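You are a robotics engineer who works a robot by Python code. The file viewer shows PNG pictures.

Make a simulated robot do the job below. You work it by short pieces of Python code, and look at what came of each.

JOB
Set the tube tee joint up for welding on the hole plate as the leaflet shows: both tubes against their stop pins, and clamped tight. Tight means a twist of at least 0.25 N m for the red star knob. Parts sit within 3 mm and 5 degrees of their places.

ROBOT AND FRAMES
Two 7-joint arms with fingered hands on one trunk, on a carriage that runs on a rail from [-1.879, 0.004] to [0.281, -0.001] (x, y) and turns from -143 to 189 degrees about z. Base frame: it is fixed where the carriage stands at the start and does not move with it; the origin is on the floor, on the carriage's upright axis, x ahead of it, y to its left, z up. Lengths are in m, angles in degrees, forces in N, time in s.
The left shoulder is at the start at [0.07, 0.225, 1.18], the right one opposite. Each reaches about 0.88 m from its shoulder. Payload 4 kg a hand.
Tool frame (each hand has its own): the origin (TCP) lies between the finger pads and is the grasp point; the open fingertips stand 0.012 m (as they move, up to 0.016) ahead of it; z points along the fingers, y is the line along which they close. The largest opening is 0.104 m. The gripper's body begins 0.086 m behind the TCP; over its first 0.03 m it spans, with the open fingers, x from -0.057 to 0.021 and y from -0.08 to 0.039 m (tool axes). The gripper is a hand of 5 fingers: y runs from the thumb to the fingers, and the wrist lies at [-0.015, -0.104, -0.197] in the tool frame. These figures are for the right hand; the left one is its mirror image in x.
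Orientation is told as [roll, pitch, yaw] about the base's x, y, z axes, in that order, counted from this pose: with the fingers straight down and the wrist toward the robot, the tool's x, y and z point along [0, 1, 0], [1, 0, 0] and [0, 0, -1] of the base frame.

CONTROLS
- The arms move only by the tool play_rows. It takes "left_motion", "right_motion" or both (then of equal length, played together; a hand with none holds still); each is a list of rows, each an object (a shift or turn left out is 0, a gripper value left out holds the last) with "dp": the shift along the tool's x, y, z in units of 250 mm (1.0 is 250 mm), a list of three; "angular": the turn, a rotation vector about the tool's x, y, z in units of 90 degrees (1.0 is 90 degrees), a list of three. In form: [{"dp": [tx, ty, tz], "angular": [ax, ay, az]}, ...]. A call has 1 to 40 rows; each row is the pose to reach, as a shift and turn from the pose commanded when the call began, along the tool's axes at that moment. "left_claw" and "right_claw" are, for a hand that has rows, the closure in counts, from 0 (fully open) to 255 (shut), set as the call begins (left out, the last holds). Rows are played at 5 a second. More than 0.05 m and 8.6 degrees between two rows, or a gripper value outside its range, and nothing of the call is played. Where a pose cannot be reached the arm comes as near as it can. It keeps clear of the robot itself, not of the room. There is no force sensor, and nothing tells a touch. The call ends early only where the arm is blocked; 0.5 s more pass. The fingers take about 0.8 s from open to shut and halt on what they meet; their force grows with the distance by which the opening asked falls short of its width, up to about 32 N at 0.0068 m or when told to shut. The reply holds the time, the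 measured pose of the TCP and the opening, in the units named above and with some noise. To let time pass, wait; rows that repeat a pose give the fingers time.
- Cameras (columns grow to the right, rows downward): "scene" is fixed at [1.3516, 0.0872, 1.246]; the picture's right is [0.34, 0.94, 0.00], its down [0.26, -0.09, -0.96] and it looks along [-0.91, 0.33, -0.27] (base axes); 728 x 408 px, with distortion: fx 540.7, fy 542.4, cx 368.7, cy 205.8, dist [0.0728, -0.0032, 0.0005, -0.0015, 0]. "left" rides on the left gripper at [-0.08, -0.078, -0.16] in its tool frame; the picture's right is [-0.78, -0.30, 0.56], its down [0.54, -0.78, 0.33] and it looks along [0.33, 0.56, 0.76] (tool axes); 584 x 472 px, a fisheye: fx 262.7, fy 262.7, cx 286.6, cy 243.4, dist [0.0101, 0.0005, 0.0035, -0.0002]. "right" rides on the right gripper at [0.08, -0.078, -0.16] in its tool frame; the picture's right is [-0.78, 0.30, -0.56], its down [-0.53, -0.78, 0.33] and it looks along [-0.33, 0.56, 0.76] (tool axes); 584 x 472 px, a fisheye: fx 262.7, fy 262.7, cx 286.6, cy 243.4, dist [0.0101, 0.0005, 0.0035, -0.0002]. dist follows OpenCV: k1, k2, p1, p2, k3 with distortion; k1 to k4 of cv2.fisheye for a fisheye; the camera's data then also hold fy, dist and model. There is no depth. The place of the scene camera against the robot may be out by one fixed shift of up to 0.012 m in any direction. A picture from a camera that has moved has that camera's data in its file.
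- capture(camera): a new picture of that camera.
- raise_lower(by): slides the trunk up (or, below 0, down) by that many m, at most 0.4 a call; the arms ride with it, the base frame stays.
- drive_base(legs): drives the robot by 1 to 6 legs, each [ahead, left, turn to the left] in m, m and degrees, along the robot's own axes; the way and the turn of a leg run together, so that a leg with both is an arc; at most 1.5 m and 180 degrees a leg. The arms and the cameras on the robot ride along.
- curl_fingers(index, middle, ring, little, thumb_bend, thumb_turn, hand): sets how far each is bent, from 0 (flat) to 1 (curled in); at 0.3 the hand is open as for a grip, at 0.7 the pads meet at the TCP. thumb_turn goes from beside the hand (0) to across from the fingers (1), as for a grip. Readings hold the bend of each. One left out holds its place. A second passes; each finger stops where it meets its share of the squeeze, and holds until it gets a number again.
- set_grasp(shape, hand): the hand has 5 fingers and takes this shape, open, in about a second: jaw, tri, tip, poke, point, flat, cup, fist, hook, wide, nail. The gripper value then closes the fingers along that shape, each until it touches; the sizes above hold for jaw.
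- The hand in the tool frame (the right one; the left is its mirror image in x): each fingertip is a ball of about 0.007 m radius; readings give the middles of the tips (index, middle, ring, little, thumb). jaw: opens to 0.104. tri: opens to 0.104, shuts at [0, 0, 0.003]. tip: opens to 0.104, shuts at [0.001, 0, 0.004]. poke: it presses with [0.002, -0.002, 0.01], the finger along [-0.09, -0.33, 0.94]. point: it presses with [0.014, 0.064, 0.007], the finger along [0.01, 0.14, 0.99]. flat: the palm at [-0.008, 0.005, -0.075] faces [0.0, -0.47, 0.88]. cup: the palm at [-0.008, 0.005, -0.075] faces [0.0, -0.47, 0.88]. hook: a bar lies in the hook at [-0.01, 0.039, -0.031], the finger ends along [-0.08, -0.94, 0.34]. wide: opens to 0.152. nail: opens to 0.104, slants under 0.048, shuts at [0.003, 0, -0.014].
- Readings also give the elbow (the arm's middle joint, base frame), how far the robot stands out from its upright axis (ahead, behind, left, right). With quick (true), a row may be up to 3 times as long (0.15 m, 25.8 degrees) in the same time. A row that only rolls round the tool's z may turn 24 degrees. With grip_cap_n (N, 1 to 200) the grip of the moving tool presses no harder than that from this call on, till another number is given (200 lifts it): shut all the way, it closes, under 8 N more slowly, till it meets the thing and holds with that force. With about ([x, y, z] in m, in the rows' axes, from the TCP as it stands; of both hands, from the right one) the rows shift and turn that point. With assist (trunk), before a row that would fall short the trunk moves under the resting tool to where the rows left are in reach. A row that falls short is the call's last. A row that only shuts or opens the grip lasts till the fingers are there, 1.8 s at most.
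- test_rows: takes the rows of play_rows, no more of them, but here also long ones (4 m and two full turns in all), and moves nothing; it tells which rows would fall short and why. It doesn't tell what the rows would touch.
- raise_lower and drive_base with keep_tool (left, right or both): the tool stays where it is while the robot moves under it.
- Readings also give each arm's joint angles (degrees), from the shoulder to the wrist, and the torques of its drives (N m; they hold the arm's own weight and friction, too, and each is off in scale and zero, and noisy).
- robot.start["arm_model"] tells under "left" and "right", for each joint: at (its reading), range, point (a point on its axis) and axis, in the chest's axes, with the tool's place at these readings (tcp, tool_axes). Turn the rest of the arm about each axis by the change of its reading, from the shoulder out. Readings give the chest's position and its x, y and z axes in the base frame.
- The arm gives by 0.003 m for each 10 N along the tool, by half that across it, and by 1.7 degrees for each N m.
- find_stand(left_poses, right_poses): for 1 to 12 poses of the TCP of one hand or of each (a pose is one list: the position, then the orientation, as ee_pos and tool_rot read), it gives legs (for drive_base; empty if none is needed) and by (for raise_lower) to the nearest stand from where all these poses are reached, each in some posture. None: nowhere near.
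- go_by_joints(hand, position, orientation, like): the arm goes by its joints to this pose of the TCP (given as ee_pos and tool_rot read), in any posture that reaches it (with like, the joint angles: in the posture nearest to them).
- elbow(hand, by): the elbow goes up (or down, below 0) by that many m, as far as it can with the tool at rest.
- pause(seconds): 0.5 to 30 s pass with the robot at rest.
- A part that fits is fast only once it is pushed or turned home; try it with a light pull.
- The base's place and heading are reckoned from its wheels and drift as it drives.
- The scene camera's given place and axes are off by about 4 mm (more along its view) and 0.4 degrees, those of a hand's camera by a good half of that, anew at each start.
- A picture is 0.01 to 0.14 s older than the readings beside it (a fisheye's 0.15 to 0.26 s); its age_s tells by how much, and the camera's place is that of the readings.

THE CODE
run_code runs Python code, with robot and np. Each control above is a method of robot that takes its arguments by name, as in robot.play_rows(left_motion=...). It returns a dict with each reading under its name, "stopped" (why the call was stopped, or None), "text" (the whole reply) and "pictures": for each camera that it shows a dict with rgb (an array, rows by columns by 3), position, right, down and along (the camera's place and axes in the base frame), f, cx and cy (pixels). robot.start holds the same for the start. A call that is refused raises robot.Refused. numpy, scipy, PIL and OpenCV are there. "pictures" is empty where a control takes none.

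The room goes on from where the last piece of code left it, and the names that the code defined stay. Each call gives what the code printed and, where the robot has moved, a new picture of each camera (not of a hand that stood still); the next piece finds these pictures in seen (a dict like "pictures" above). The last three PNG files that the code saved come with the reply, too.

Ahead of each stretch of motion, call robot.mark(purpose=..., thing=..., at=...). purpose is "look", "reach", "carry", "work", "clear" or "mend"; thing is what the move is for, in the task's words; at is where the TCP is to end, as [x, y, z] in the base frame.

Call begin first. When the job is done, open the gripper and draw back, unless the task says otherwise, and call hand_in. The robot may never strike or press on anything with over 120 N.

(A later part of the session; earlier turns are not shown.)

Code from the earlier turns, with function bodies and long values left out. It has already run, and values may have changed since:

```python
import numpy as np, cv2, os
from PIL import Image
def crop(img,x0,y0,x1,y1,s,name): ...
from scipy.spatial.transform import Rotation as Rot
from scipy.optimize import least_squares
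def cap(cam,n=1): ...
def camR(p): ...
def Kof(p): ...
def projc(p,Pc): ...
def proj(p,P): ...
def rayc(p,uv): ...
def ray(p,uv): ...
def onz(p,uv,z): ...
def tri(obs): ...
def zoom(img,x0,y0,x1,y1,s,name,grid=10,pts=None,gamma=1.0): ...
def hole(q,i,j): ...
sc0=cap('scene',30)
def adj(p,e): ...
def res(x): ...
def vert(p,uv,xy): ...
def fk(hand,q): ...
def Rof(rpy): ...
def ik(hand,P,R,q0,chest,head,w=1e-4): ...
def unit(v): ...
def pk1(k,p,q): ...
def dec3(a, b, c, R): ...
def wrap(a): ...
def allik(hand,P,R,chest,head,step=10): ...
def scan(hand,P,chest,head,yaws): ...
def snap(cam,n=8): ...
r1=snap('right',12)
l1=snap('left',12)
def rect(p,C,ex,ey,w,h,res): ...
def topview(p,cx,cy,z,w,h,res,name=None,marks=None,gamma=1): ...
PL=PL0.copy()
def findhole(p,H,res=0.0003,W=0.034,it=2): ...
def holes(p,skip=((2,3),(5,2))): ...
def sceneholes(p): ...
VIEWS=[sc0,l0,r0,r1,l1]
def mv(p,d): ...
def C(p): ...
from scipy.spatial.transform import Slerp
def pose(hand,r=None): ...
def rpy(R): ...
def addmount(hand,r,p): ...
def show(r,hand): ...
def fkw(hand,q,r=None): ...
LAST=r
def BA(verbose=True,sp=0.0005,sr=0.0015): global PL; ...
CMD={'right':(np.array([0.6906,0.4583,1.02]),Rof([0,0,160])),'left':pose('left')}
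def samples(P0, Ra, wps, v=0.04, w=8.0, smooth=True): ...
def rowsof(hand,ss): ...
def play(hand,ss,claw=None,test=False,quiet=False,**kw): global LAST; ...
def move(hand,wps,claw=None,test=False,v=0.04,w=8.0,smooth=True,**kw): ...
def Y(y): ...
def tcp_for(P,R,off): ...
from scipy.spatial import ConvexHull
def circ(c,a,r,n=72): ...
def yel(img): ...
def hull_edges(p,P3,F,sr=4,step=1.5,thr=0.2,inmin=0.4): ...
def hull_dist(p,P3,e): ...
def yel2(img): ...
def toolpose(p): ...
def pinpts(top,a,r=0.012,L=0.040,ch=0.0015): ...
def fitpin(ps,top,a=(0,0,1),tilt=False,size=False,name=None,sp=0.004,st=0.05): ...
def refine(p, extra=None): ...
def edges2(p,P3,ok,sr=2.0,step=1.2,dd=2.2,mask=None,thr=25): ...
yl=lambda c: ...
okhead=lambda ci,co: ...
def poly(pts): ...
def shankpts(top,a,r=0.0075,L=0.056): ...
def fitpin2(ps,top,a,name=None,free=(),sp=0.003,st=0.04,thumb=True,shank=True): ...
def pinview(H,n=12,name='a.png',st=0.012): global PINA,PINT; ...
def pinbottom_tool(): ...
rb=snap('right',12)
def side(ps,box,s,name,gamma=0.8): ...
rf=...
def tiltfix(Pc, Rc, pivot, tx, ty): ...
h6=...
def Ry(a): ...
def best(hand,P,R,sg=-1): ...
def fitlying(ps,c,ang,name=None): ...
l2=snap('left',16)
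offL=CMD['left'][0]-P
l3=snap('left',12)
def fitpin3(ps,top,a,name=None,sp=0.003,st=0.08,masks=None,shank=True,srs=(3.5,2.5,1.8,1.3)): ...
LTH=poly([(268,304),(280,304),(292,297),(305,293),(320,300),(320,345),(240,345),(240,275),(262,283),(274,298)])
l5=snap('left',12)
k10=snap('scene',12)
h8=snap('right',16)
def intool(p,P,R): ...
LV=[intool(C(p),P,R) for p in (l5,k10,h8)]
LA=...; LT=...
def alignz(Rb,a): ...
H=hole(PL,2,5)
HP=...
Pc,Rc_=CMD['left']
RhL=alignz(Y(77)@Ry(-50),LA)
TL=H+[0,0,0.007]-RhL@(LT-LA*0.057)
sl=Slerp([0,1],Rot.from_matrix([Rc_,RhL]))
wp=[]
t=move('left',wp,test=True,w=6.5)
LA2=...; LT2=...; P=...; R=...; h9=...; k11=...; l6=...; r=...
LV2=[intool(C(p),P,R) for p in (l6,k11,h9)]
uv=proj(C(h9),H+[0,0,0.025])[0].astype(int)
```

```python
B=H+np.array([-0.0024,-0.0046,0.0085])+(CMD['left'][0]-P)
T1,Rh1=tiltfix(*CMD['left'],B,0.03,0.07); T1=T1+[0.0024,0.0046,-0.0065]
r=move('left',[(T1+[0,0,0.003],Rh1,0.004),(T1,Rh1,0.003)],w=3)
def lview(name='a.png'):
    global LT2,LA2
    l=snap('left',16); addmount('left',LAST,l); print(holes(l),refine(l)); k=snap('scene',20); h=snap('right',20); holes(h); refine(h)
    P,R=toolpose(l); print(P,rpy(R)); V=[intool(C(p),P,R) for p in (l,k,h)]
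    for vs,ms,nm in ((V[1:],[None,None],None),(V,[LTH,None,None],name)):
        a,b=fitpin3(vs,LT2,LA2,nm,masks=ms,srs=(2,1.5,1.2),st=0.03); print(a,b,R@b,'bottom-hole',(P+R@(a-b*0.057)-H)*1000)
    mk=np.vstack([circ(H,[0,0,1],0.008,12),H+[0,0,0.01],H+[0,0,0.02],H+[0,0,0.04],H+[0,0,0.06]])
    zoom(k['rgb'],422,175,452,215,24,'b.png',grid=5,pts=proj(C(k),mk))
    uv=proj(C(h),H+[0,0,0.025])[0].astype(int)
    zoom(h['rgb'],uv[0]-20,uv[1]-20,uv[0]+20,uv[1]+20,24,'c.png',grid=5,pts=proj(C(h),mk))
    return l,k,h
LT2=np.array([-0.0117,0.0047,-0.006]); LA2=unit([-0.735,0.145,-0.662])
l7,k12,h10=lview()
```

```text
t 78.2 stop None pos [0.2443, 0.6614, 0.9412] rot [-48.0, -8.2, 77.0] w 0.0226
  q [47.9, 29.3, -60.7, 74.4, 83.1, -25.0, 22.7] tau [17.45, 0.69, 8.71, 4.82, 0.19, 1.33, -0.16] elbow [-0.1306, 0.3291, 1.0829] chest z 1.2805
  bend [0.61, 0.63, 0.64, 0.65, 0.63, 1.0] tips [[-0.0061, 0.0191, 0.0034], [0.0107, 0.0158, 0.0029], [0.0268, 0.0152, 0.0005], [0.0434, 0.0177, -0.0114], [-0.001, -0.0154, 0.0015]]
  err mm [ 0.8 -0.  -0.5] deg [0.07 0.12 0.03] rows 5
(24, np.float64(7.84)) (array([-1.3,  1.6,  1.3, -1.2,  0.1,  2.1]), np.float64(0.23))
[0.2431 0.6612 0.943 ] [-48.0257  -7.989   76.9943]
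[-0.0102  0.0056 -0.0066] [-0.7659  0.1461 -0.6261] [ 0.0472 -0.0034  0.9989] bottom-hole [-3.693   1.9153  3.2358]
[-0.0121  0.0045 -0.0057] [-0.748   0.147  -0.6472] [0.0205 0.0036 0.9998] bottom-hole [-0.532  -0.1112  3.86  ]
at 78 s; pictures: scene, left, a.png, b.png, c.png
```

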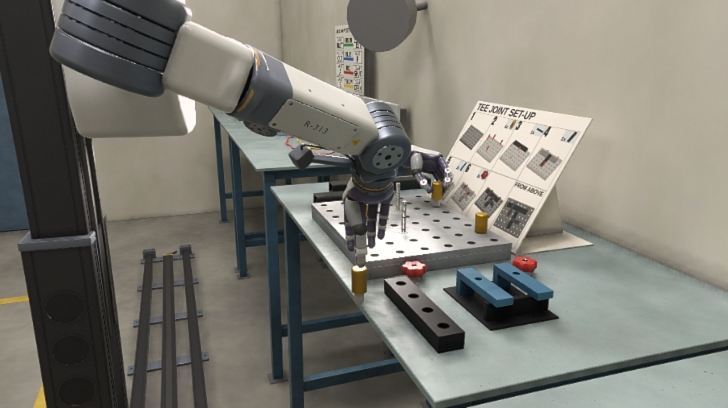

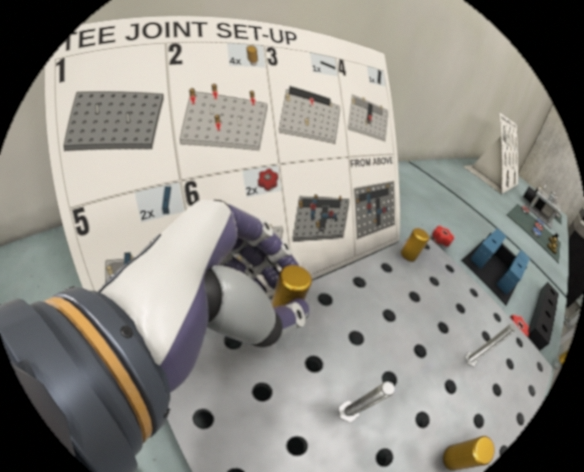

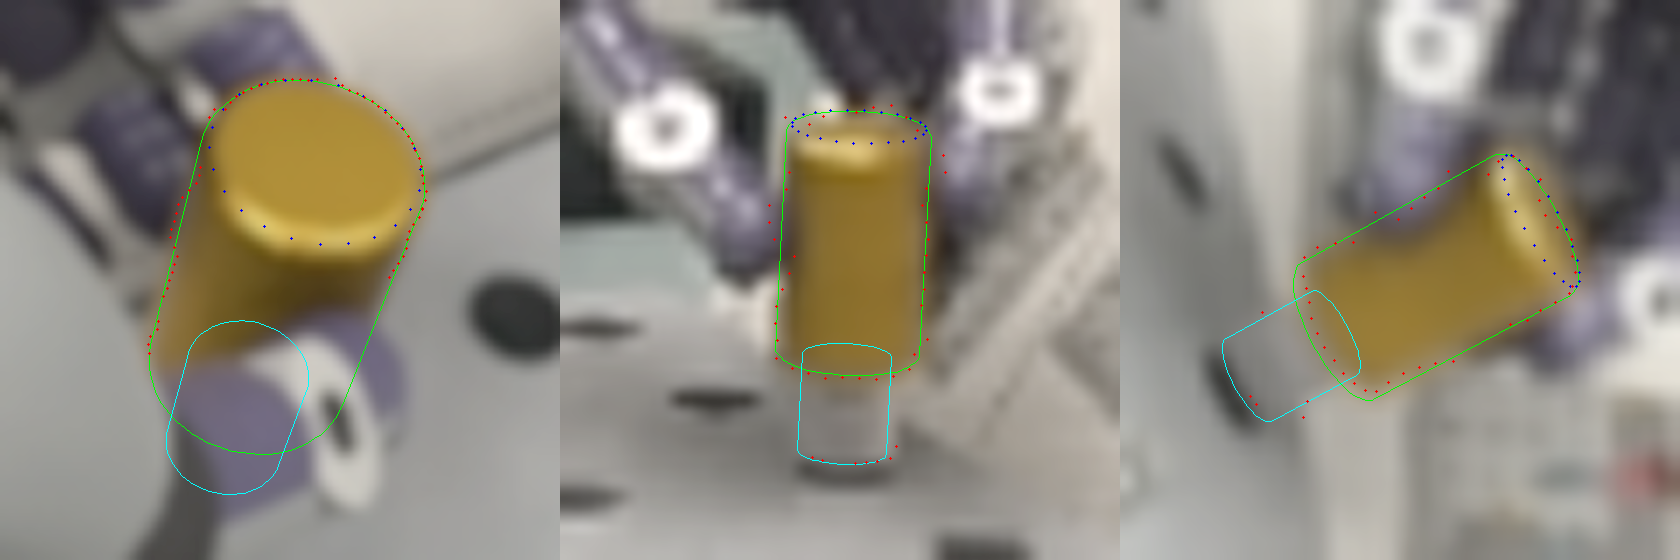

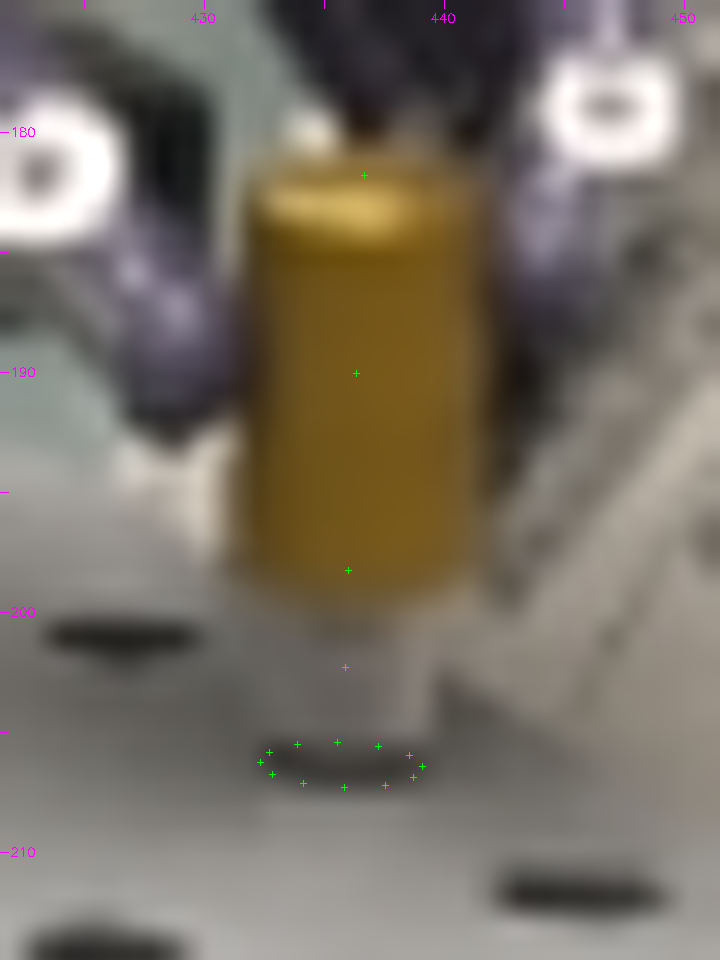

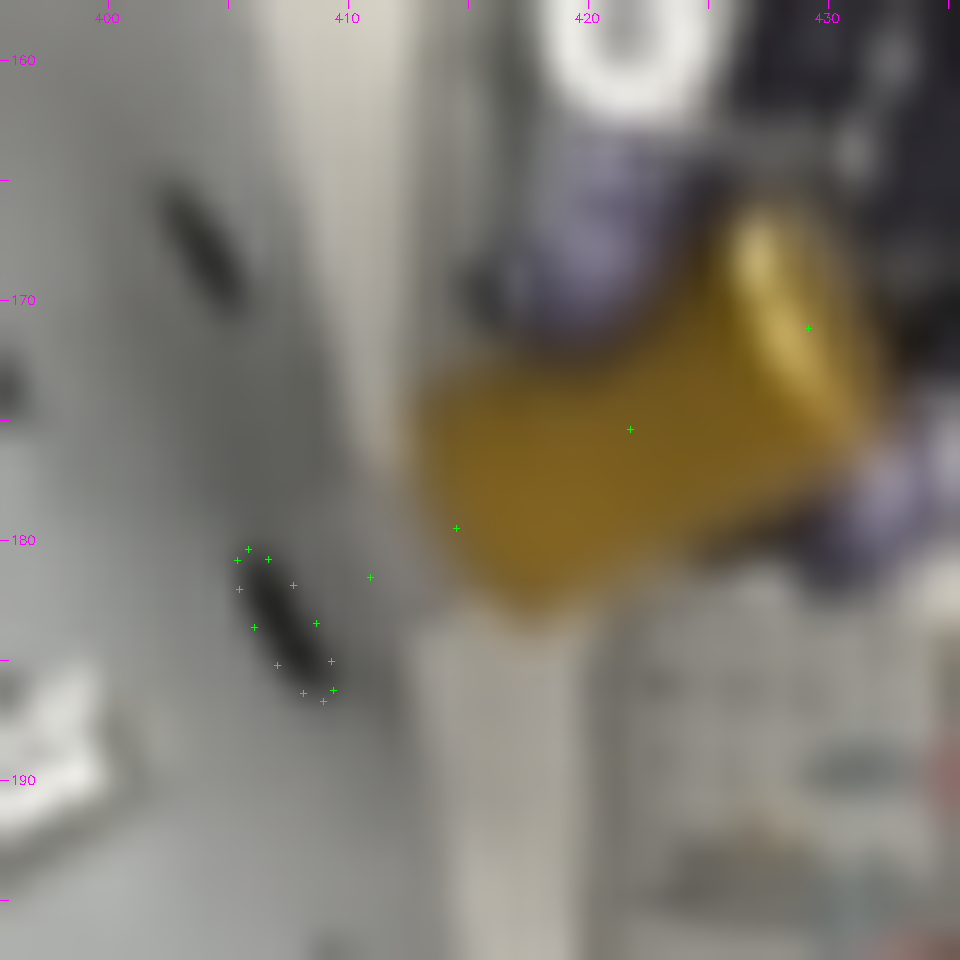

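```python
T1=CMD['left'][0]+[0.0005,-0.0001,0]
r=play('left',[(T1-[0,0,z],Rh1) for z in (0.001,0.0025,0.004,0.0055,0.007,0.008)])
l8,k13,h11=lview()
side([l7,l8],(250,240,340,350),7,'c.png',0.7)
```

```text
t 79.6 stop None pos [0.2448, 0.6613, 0.934] rot [-48.0, -8.1, 77.0] w 0.0228
  q [47.4, 28.6, -60.5, 73.3, 84.1, -24.7, 21.0] tau [17.53, 0.54, 8.77, 4.62, 0.17, 1.44, -0.23] elbow [-0.1295, 0.3262, 1.0816] chest z 1.2805
  bend [0.61, 0.64, 0.64, 0.65, 0.63, 1.0] tips [[-0.0061, 0.0191, 0.0034], [0.0107, 0.0158, 0.0029], [0.0268, 0.0152, 0.0005], [0.0434, 0.0177, -0.0114], [-0.001, -0.0154, 0.0015]]
  err mm [ 0.8 -0.   0.3] deg [-0.03  0.14  0.03] rows 6
(24, np.float64(7.85)) (array([-0.7,  0.3,  0.5, -0.4, -0.1, -0.8]), np.float64(0.14))
[0.2441 0.6616 0.935 ] [-48.1139  -8.0919  76.9939]
[-0.0122  0.0053 -0.0067] [-0.801   0.1203 -0.5864] [ 0.0912 -0.0415  0.995 ] bottom-hole [-4.0913  3.703  -3.0702]
[-0.0127  0.0037 -0.0065] [-0.7641  0.106  -0.6364] [ 0.0276 -0.0423  0.9987] bottom-hole [-0.3464  2.1245 -3.2278]
at 80 s; pictures: scene, left, a.png, b.png, c.png
```

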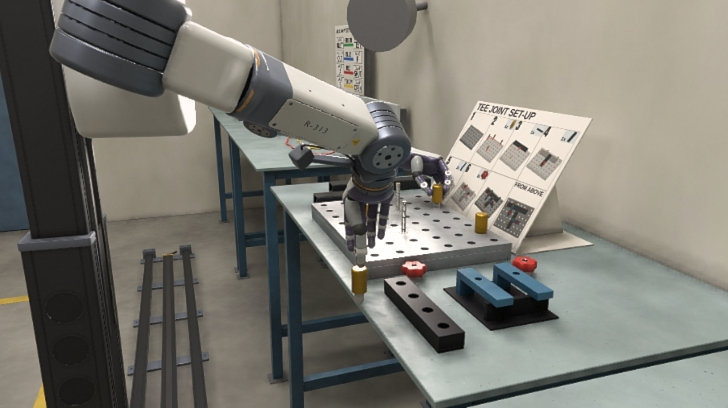

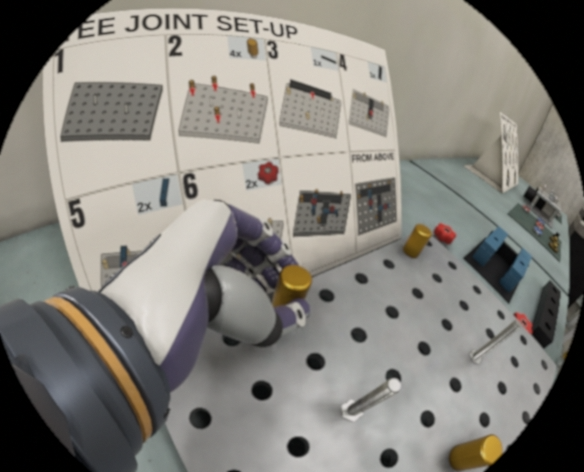

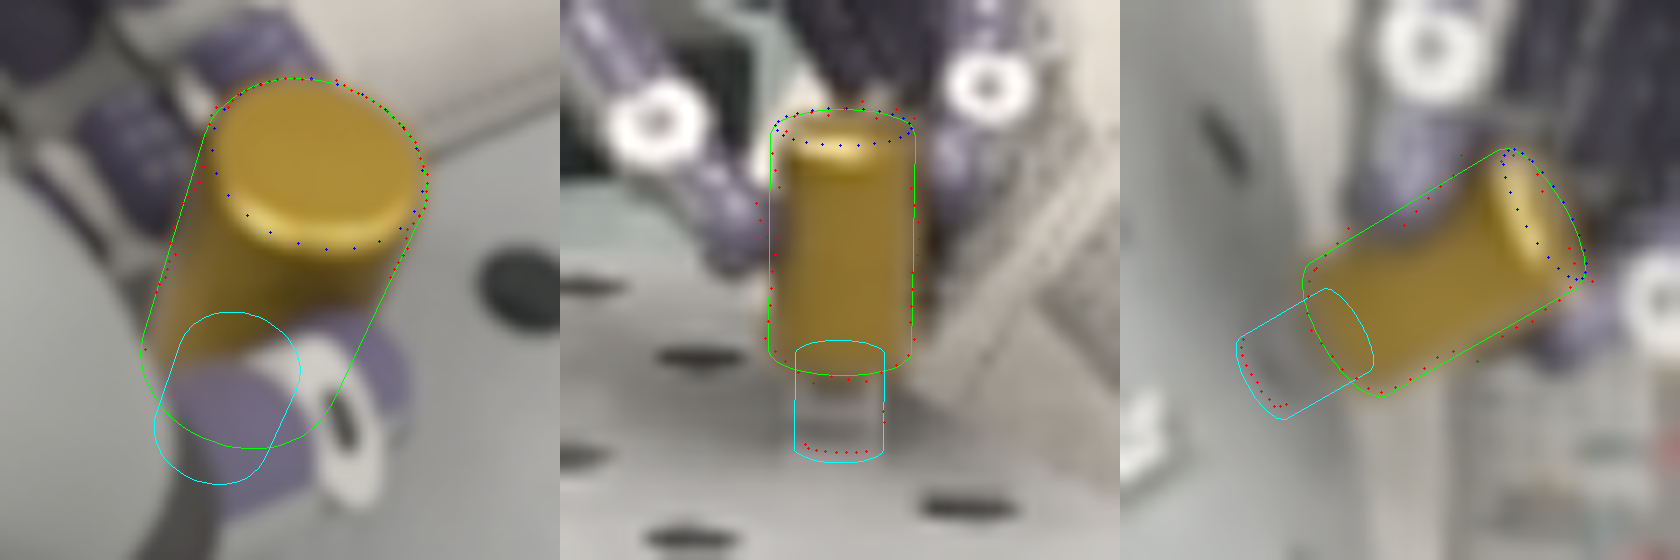

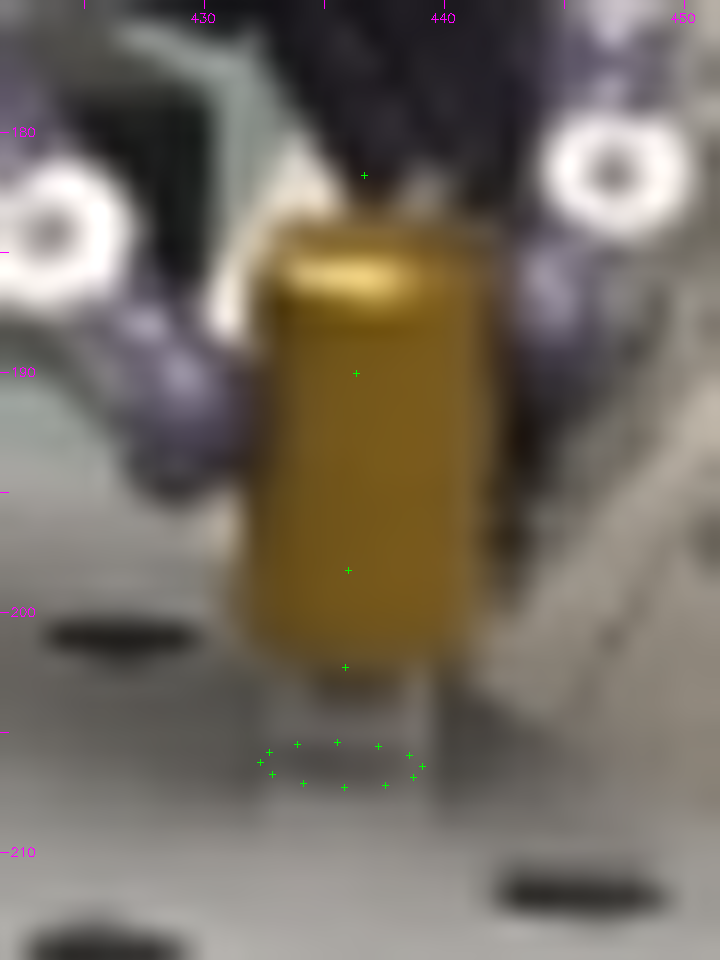

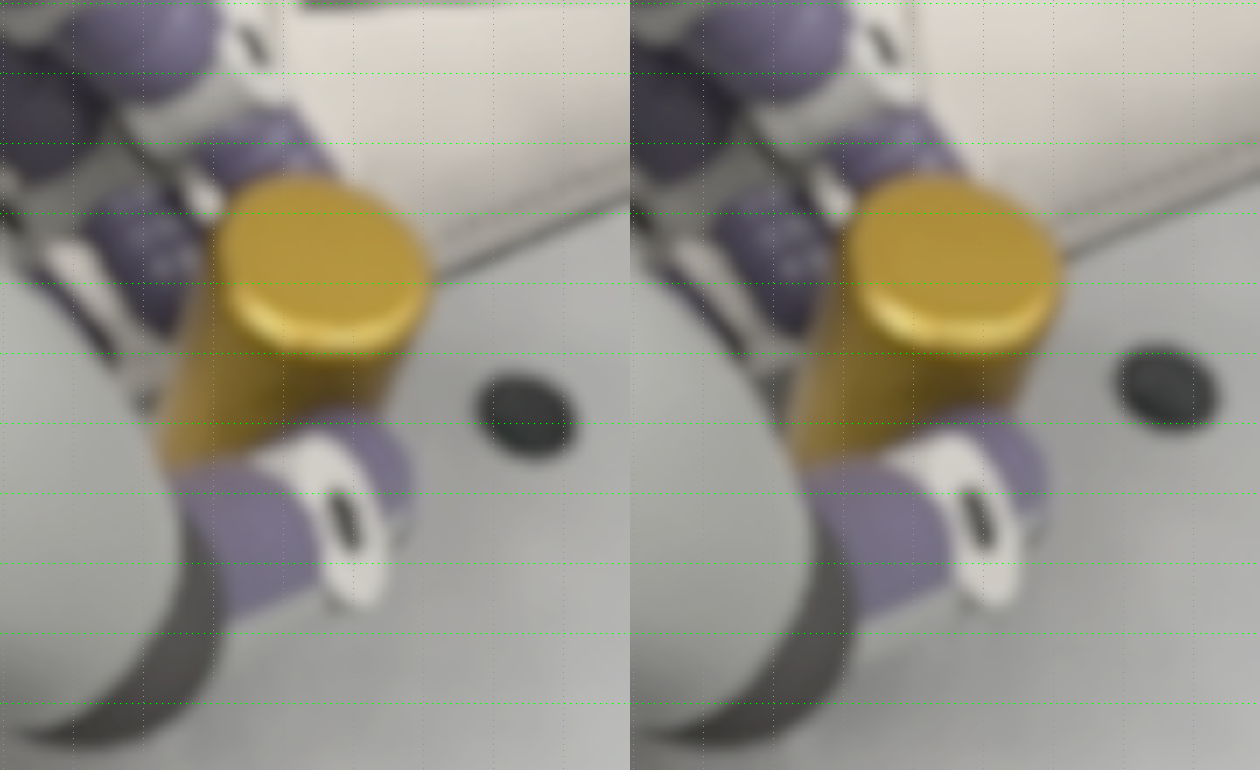

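```python
P,R=toolpose(l8); tw=P+np.array(r['left_fingertips'])@R.T; clr=tw[:,2].min()-0.007-PL[2]; print(tw,clr)
dz=min(clr-0.002,0.013); T1=CMD['left'][0]
r=play('left',[(T1-[0,0,dz*s],Rh1) for s in (0.2,0.45,0.7,0.9,1)])
l9,k14,h12=lview()
side([l8,l9],(250,240,340,350),7,'c.png',0.7)
```

```text
[[0.2547 0.6782 0.9399]
 [0.2431 0.6793 0.9274]
 [0.231  0.683  0.917 ]
 [0.2123 0.6905 0.913 ]
 [0.2424 0.6464 0.9325]] 0.010549991970073447
t 81.0 stop None pos [0.2438, 0.6616, 0.9252] rot [-48.0, -8.2, 77.0] w 0.0226
  q [46.5, 28.1, -60.0, 72.0, 85.7, -24.4, 18.2] tau [17.21, 0.94, 8.64, 4.55, 0.15, 1.19, -0.26] elbow [-0.129, 0.3253, 1.078] chest z 1.2805
  bend [0.61, 0.64, 0.64, 0.65, 0.63, 1.0] tips [[-0.0061, 0.0191, 0.0034], [0.0107, 0.0158, 0.0029], [0.0268, 0.0152, 0.0005], [0.0434, 0.0177, -0.0114], [-0.001, -0.0154, 0.0015]]
  err mm [-0.2  0.3  0.1] deg [0.07 0.12 0.03] rows 5
(23, np.float64(7.92)) (array([-0.7,  0.8, -0.2, -0. ,  0.5,  0.5]), np.float64(0.1))
[0.2433 0.6613 0.9257] [-48.0681  -8.0894  77.0382]
[-0.0092  0.0046 -0.0044] [-0.7454  0.1336 -0.6531] [ 0.0103 -0.0097  0.9999] bottom-hole [ -0.6724   1.5561 -16.4635]
[-0.0122  0.0042 -0.0054] [-0.7734  0.1079 -0.6247] [ 0.0434 -0.0437  0.9981] bottom-hole [ -1.428    2.4547 -13.5314]
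at 81 s; pictures: scene, left, a.png, b.png, c.png
```

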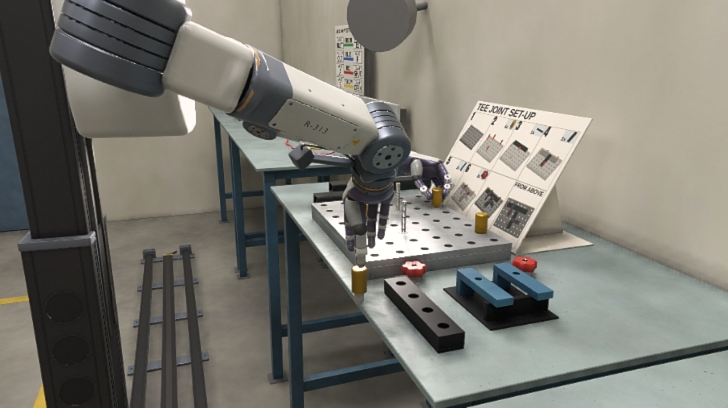

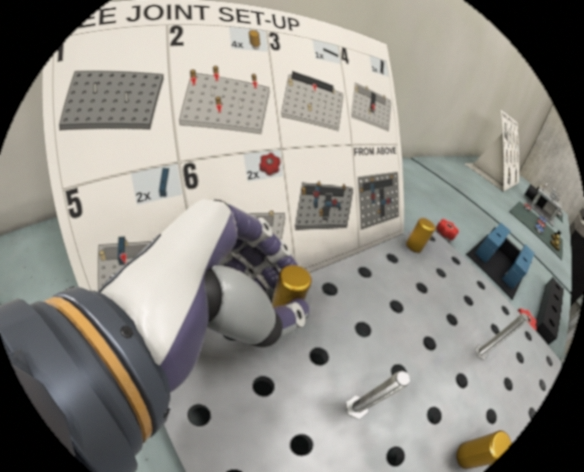

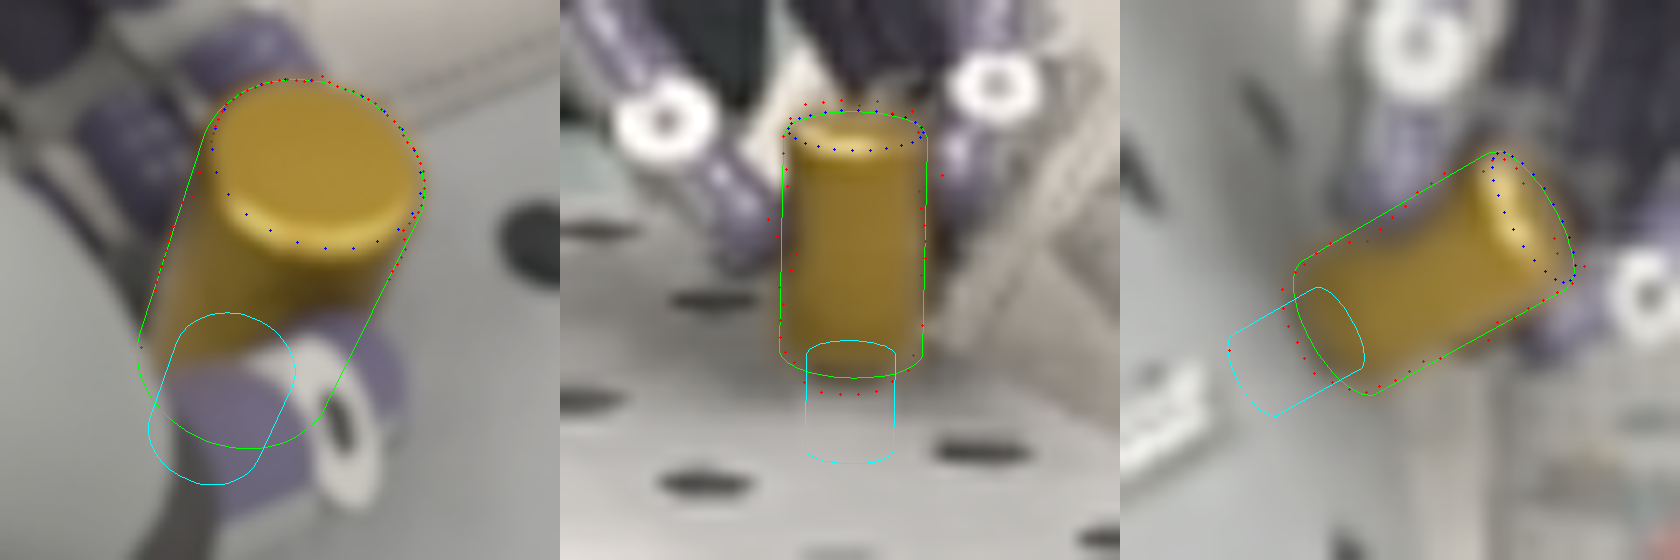

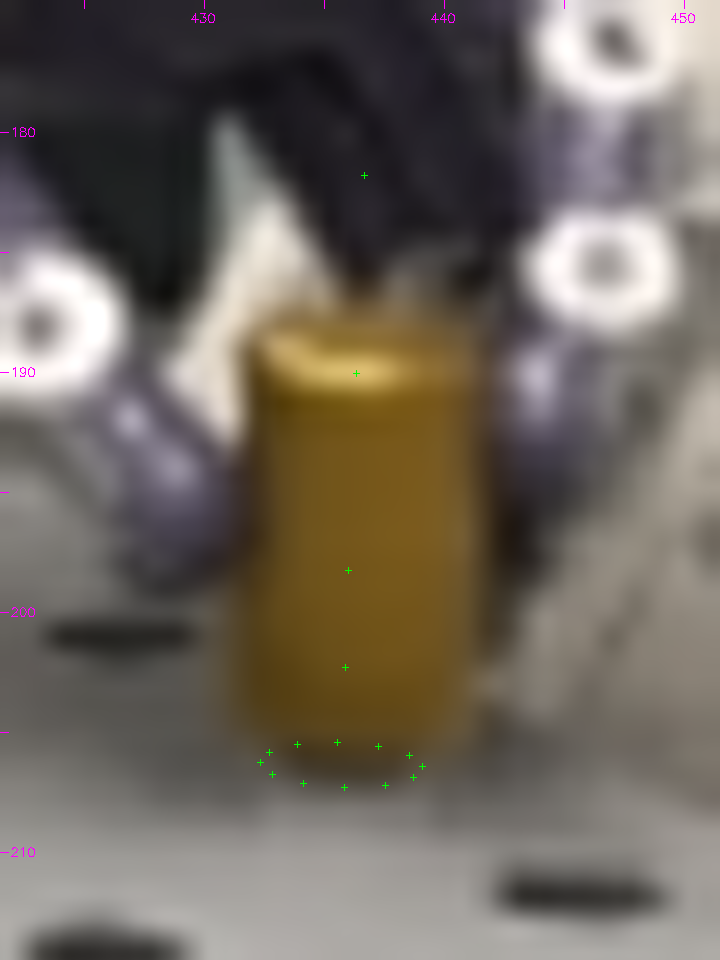

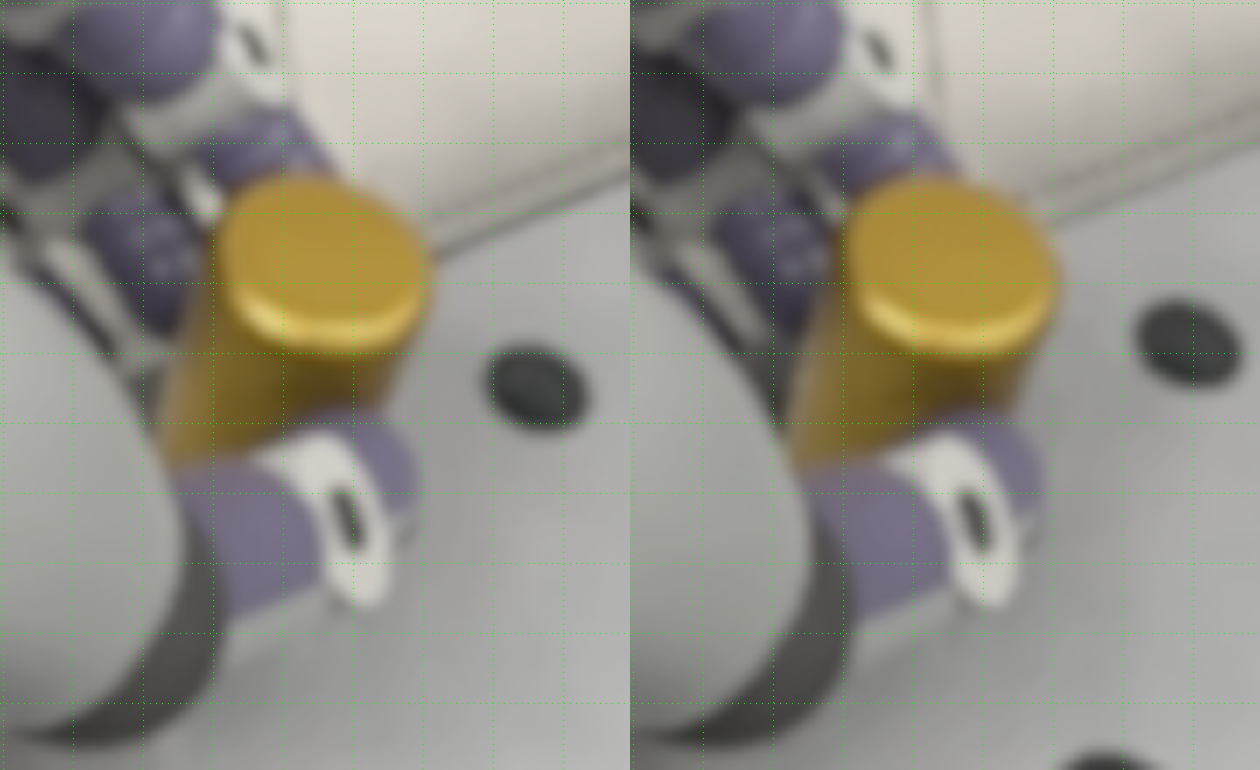

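```python
l6['holes'].pop((2,5),None); VIEWS.append(l6); BA()
for p in (rf,): refine(p)
a=topview(C(r1),-0.01,0.61,PL[2]-0.005,0.26,0.42,0.0005,gamma=0.6)
b=topview(C(rb),-0.01,0.61,PL[2]-0.005,0.26,0.42,0.0005,gamma=0.6)
c=topview(C(l1),-0.01,0.61,PL[2]-0.005,0.26,0.42,0.0005,gamma=0.6)
Image.fromarray(np.hstack([a,b,c])).save('a.png')
zoom(rb['rgb'],0,20,300,180,5,'b.png',gamma=0.6)
```

```text
plate [ 0.3219  0.5374  0.8965 -0.0027] sd [0.3 0.4 0.5 0.7] rms 0.47 drift [ 0.0004 -0.      0.0005]
scene [ 0.1 -2.5 -9.3 -1.7  5.7 -2.9] sd [1.2 1.1 1.1 0.9 1.  1. ]
left [ 0.2  0.4 -6.1  2.5  7.5  1.9] sd [0.5 0.5 0.5 1.  1.  1. ]
right [ 2.5 -1.9 -2.2  0.4  4.2  4.1] sd [0.5 0.4 0.5 0.6 0.6 0.7]
last view d [-0.59 -0.29  0.37 -0.05 -0.29 -1.09]
at 81 s; pictures: a.png, b.png
```

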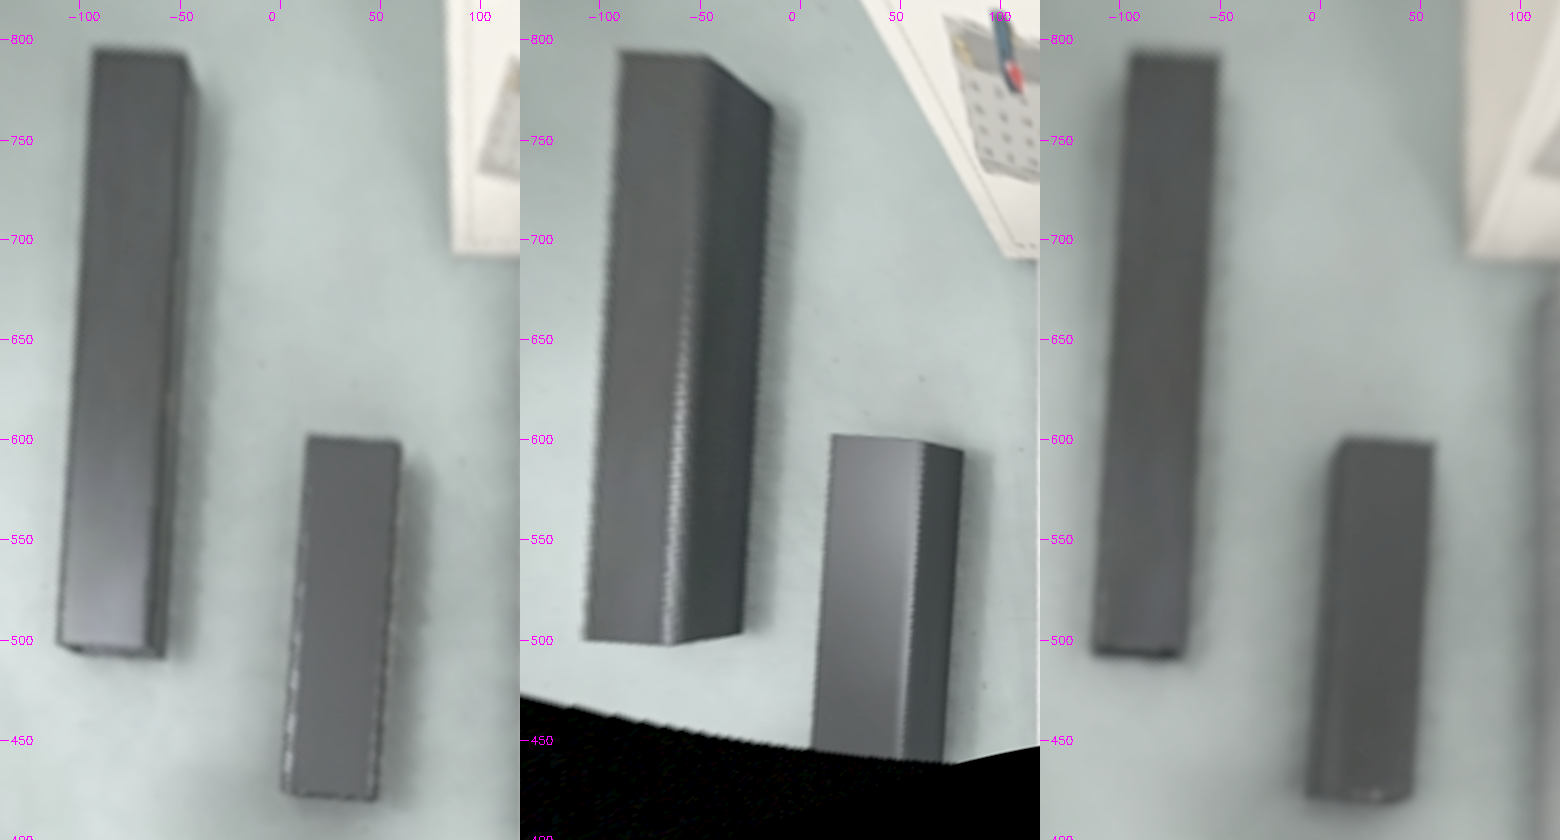

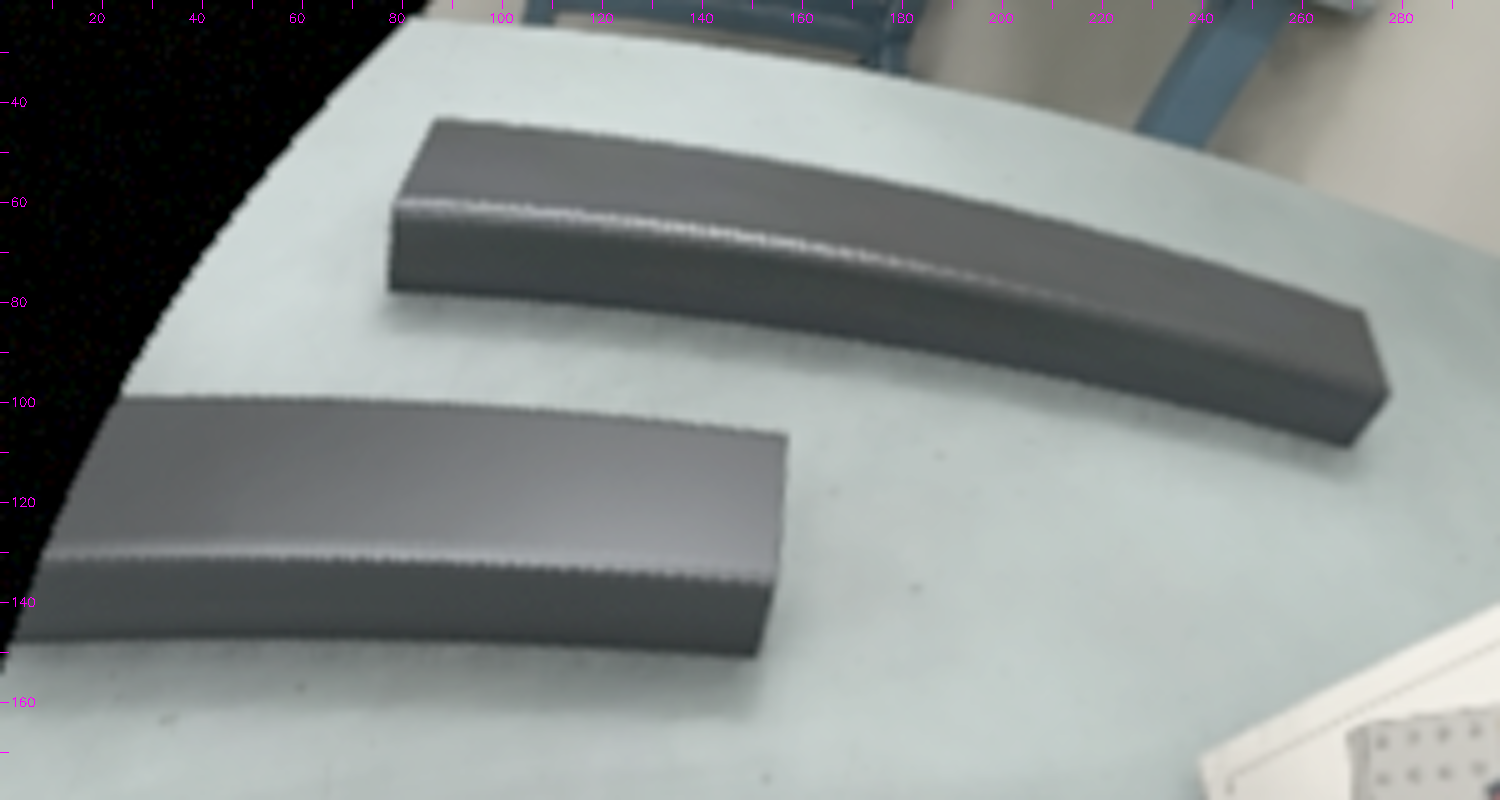

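```python
def virt(p,T,size=(400,400),f=None,up=(0,0,1)):
    z=unit(np.array(T)-p['position']); x=np.cross(z,up)
    if np.linalg.norm(x)<0.15: x=np.cross(z,[0,1,0])
    x=unit(x); y=np.cross(z,x); f=f or p['f']; w,h=size
    q=dict(position=p['position'],right=x,down=y,along=z,f=f,fy=f,cx=(w-1)/2,cy=(h-1)/2,dist=np.zeros(5),model='radial',cam=p['cam'])
    U,V=np.meshgrid(np.arange(w),np.arange(h)); D=((U-q['cx'])/f)[...,None]*x+((V-q['cy'])/f)[...,None]*y+z
    uv=proj(p,p['position']+D.reshape(-1,3)).reshape(h,w,2).astype(np.float32)
    q['rgb']=cv2.remap(p['rgb'],uv[...,0],uv[...,1],cv2.INTER_CUBIC,borderValue=(255,0,255))
    bad=(uv[...,0]<3)|(uv[...,1]<3)|(uv[...,0]>p['rgb'].shape[1]-4)|(uv[...,1]>p['rgb'].shape[0]-4)
    if p['model']=='fisheye': bad|=np.hypot(uv[...,0]-p['cx'],uv[...,1]-p['cy'])>292
    q['bad']=bad; return q
def tubepts(c,ang,L,W,Hh,rr=0.003,R=None):
    t=np.radians([0,30,60,90]); pr=[]
    for sy in(1,-1):
        for sz in(1,-1):
            for a in t: pr.append([sy*(W/2-rr+rr*np.cos(a)),sz*(Hh/2-rr+rr*np.sin(a))])
    pr=np.array(pr); X=np.vstack([np.c_[np.full(len(pr),s*L/2),pr] for s in(1,-1)])
    R=Rot.from_euler('z',ang).as_matrix() if R is None else R
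    return X@R.T+c
def fitmodel(ps,mod,x0,sig,ok,name=None,srs=(5,3,2,1.3),masks=None,step=2.0,s=2,thr=25,gamma=0.65):
    x0=np.array(x0,float); x=x0.copy(); sig=np.array(sig,float); masks=masks or [None]*len(ps)
    def mk(p,m):
        def g(c):
            i,j=int(round(c[1])),int(round(c[0]))
            if not(3<i<p['rgb'].shape[0]-4 and 3<j<p['rgb'].shape[1]-4): return True
            return ('bad' in p and p['bad'][i-3:i+4,j-3:j+4].any()) or (m is not None and m(c))
        return g
    for sr in srs:
        es=[edges2(p,mod(x),ok,sr,step=step,dd=max(sr,2.2),mask=mk(p,m),thr=thr) for p,m in zip(ps,masks)]
        def res(x):
            rr=np.concatenate([hull_dist(p,mod(x),e) for p,e in zip(ps,es) if len(e)])/0.3
            return np.r_[np.sign(rr)*np.sqrt(np.log1p(rr*rr)),(x-x0)/sig]
        f=least_squares(res,x,x_scale=np.minimum(sig,0.01)); x=f.x
    if name:
        ims=[]
        for p,e in zip(ps,es):
            uv=proj(p,mod(x)); im=cv2.resize(p['rgb'],None,fx=s,fy=s,interpolation=cv2.INTER_CUBIC); im=(255*(im/255.)**gamma).astype(np.uint8)
            T=lambda u:np.round((u+0.5)*s).astype(np.int32); cv2.polylines(im,[T(uv[ConvexHull(uv).vertices])],True,(0,255,0),1)
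            for w in e: cv2.circle(im,tuple(int(v) for v in T(w)),1,(255,0,0),-1)
            ims.append(im)
        hm=max(i.shape[0] for i in ims); Image.fromarray(np.hstack([np.pad(i,((0,hm-i.shape[0]),(0,0),(0,0))) for i in ims])).save(name)
    return x
okdark=lambda ci,co: ci.mean()<co.mean()-25 and ci.mean()<95
ZT=PL[2]-0.035
mod=lambda x:tubepts(np.array([x[0],x[1],x[6]+x[5]/2]),x[2],x[3],x[4],x[5])
TL_=fitmodel([virt(C(p),[-0.08,0.645,0.875],(260,200)) for p in (r1,rb,l1,rf)],mod,[-0.079,0.646,np.radians(86.6),0.297,0.045,0.03,ZT],[.01,.01,.1,.01,.01,.01,.001],okdark,'a.png'); print(TL_,np.degrees(TL_[2]))
TS_=fitmodel([virt(C(p),[0.03,0.51,0.875],(220,200)) for p in (r1,rb,l1,rf)],mod,[0.031,0.511,np.radians(86),0.18,0.045,0.03,ZT],[.01,.01,.1,.01,.01,.01,.001],okdark,'b.png'); print(TS_,np.degrees(TS_[2]))
# leaflet top view from the left camera
pts=np.float32([[236,30],[321,37],[310,149],[223,137]]); zoom(l3['rgb'],210,20,335,160,8,'c.png',grid=10)
```

```text
[-0.0804  0.6467  1.511   0.299   0.0484  0.0285  0.861 ] 86.57325884363956
[0.03   0.5121 1.5038 0.1802 0.0491 0.0281 0.8613] 86.15943696974504
at 81 s; pictures: b.png, c.png
```

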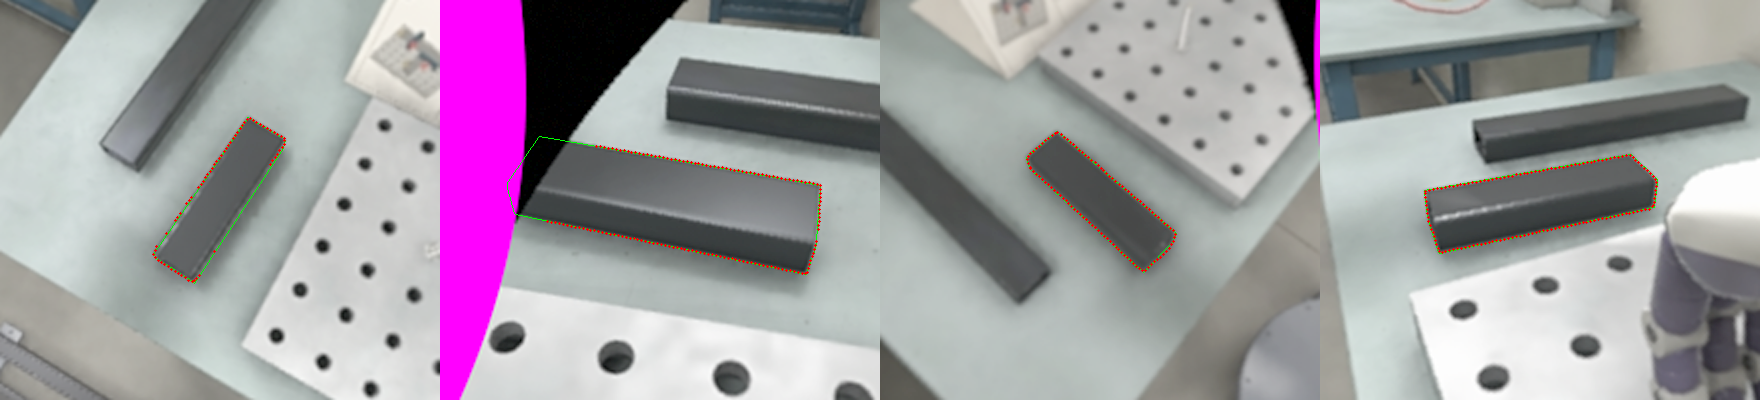

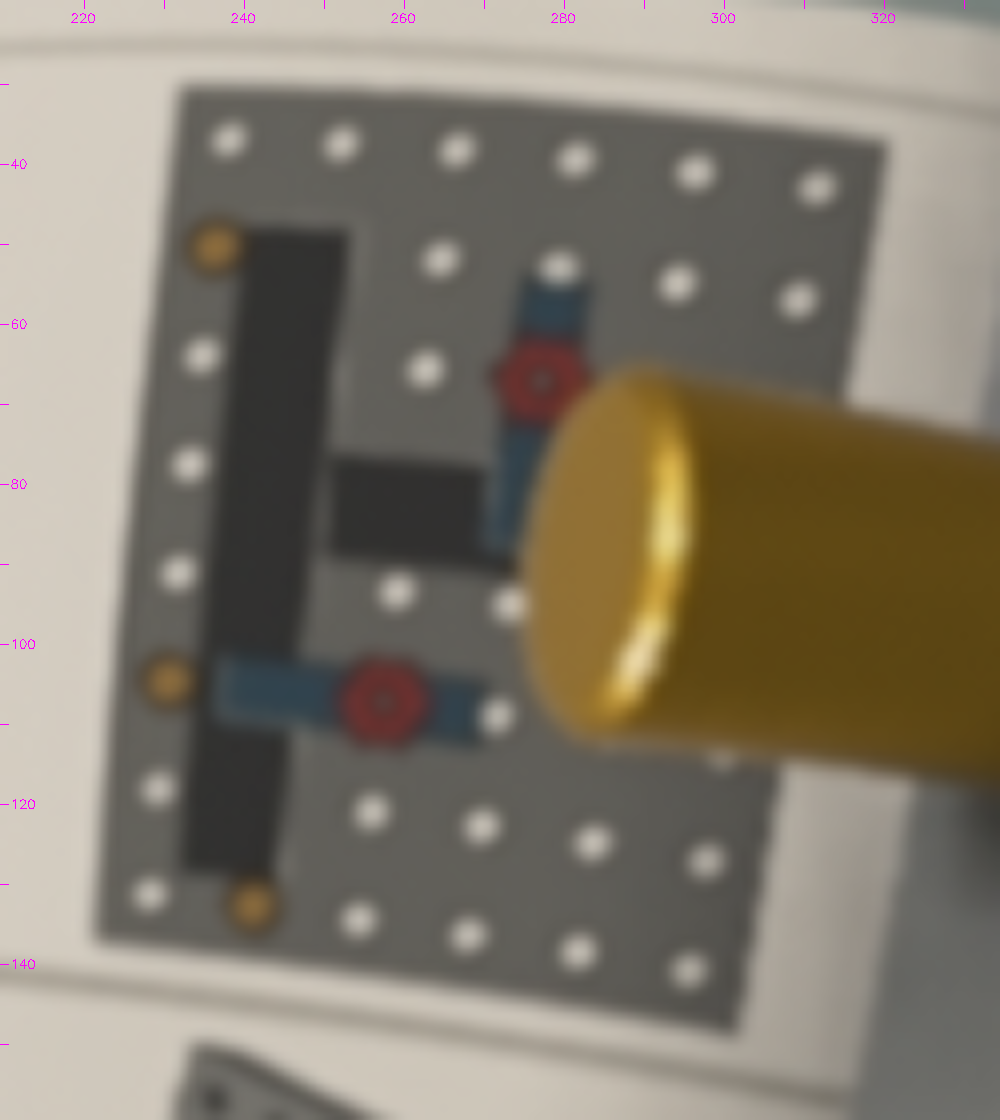

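```python
def leafrect(p,pairs,name=None):
    q=C(p); uv=np.array([v for k,v in pairs],float); g=p['rgb'].astype(np.float32).mean(2)
    for n in range(len(uv)):
        for it in range(3):
            pt=cv2.getRectSubPix(g,(9,9),(float(uv[n,0]),float(uv[n,1]))); w=np.clip(pt-np.median(np.r_[pt[0],pt[-1]])-15,0,None); yy,xx=np.mgrid[-4:5,-4:5]
            uv[n]+=[(w*xx).sum()/w.sum(),(w*yy).sum()/w.sum()]
    d=rayc(p,uv); z=unit(d.mean(0)); x=unit(np.cross([0,1,0],z)); y=np.cross(z,x); M=np.array([x,y,z]); e=d@M.T; e=e[:,:2]/e[:,2:]
    G=np.array([k for k,v in pairs],float)*50; Hh,_=cv2.findHomography(G,e,0)
    s=3; X,Yy=np.meshgrid(np.arange(-40,390,1/s),np.arange(290,-40,-1/s)); h=np.stack([X,Yy,np.ones_like(X)],-1)@Hh.T
    u=projc(p,(h.reshape(-1,3)/h.reshape(-1,3)[:,2:])@M).reshape(*X.shape,2).astype(np.float32)
    im=cv2.remap(p['rgb'],u[...,0],u[...,1],cv2.INTER_CUBIC); im=(255*(im/255.)**0.6).astype(np.uint8); raw=im.copy()
    for v in range(0,360,10):
        cv2.line(im,((v+40)*s,0),((v+40)*s,8),(255,0,255),1)
        if v%50==0: cv2.putText(im,str(v),((v+40)*s-10,22),0,0.45,(255,0,255),1)
    for v in range(0,260,10):
        cv2.line(im,(0,(290-v)*s),(8,(290-v)*s),(255,0,255),1)
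        if v%50==0: cv2.putText(im,str(v),(10,(290-v)*s+4),0,0.45,(255,0,255),1)
    if name: Image.fromarray(im).save(name)
    return raw
A_=leafrect(l3,[((7,5),(238,37)),((7,4),(252,37.5)),((7,3),(266.5,38)),((7,2),(281.5,39.5)),((7,1),(296.3,41)),((7,0),(311.5,43)),((5,5),(234.7,64)),((4,5),(233,77.5)),((3,5),(231.7,91)),((1,5),(229,118)),((0,5),(228,131)),((0,3),(254.3,134.5)),((0,2),(268,136.5)),((0,1),(282,138.5)),((0,0),(295.6,141)),((1,3),(256,121)),((6,3),(264.5,52)),((3,3),(259,93.3))],'a.png')
g=A_.astype(float).mean(2)
print('long tube across (y):',[(290-k/3,int(g[k,(250+40)*3:(290+40)*3].mean())) for k in range(135,330,6)])
zoom(l2['rgb'],250,25,370,165,8,'b.png',grid=10)
zoom(rf['rgb'],380,410,440,472,8,'c.png',grid=10)
```

```text
long tube across (y): [(245.0, 146), (243.0, 142), (241.0, 134), (239.0, 126), (237.0, 116), (235.0, 107), (233.0, 100), (231.0, 96), (229.0, 94), (227.0, 94), (225.0, 94), (223.0, 94), (221.0, 94), (219.0, 94), (217.0, 94), (215.0, 94), (213.0, 94), (211.0, 94), (209.0, 94), (207.0, 94), (205.0, 94), (203.0, 94), (201.0, 93), (199.0, 93), (197.0, 94), (195.0, 99), (193.0, 106), (191.0, 117), (189.0, 128), (187.0, 136), (185.0, 140), (183.0, 142), (181.0, 141)]
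at 81 s; pictures: a.png, b.png, c.png
```

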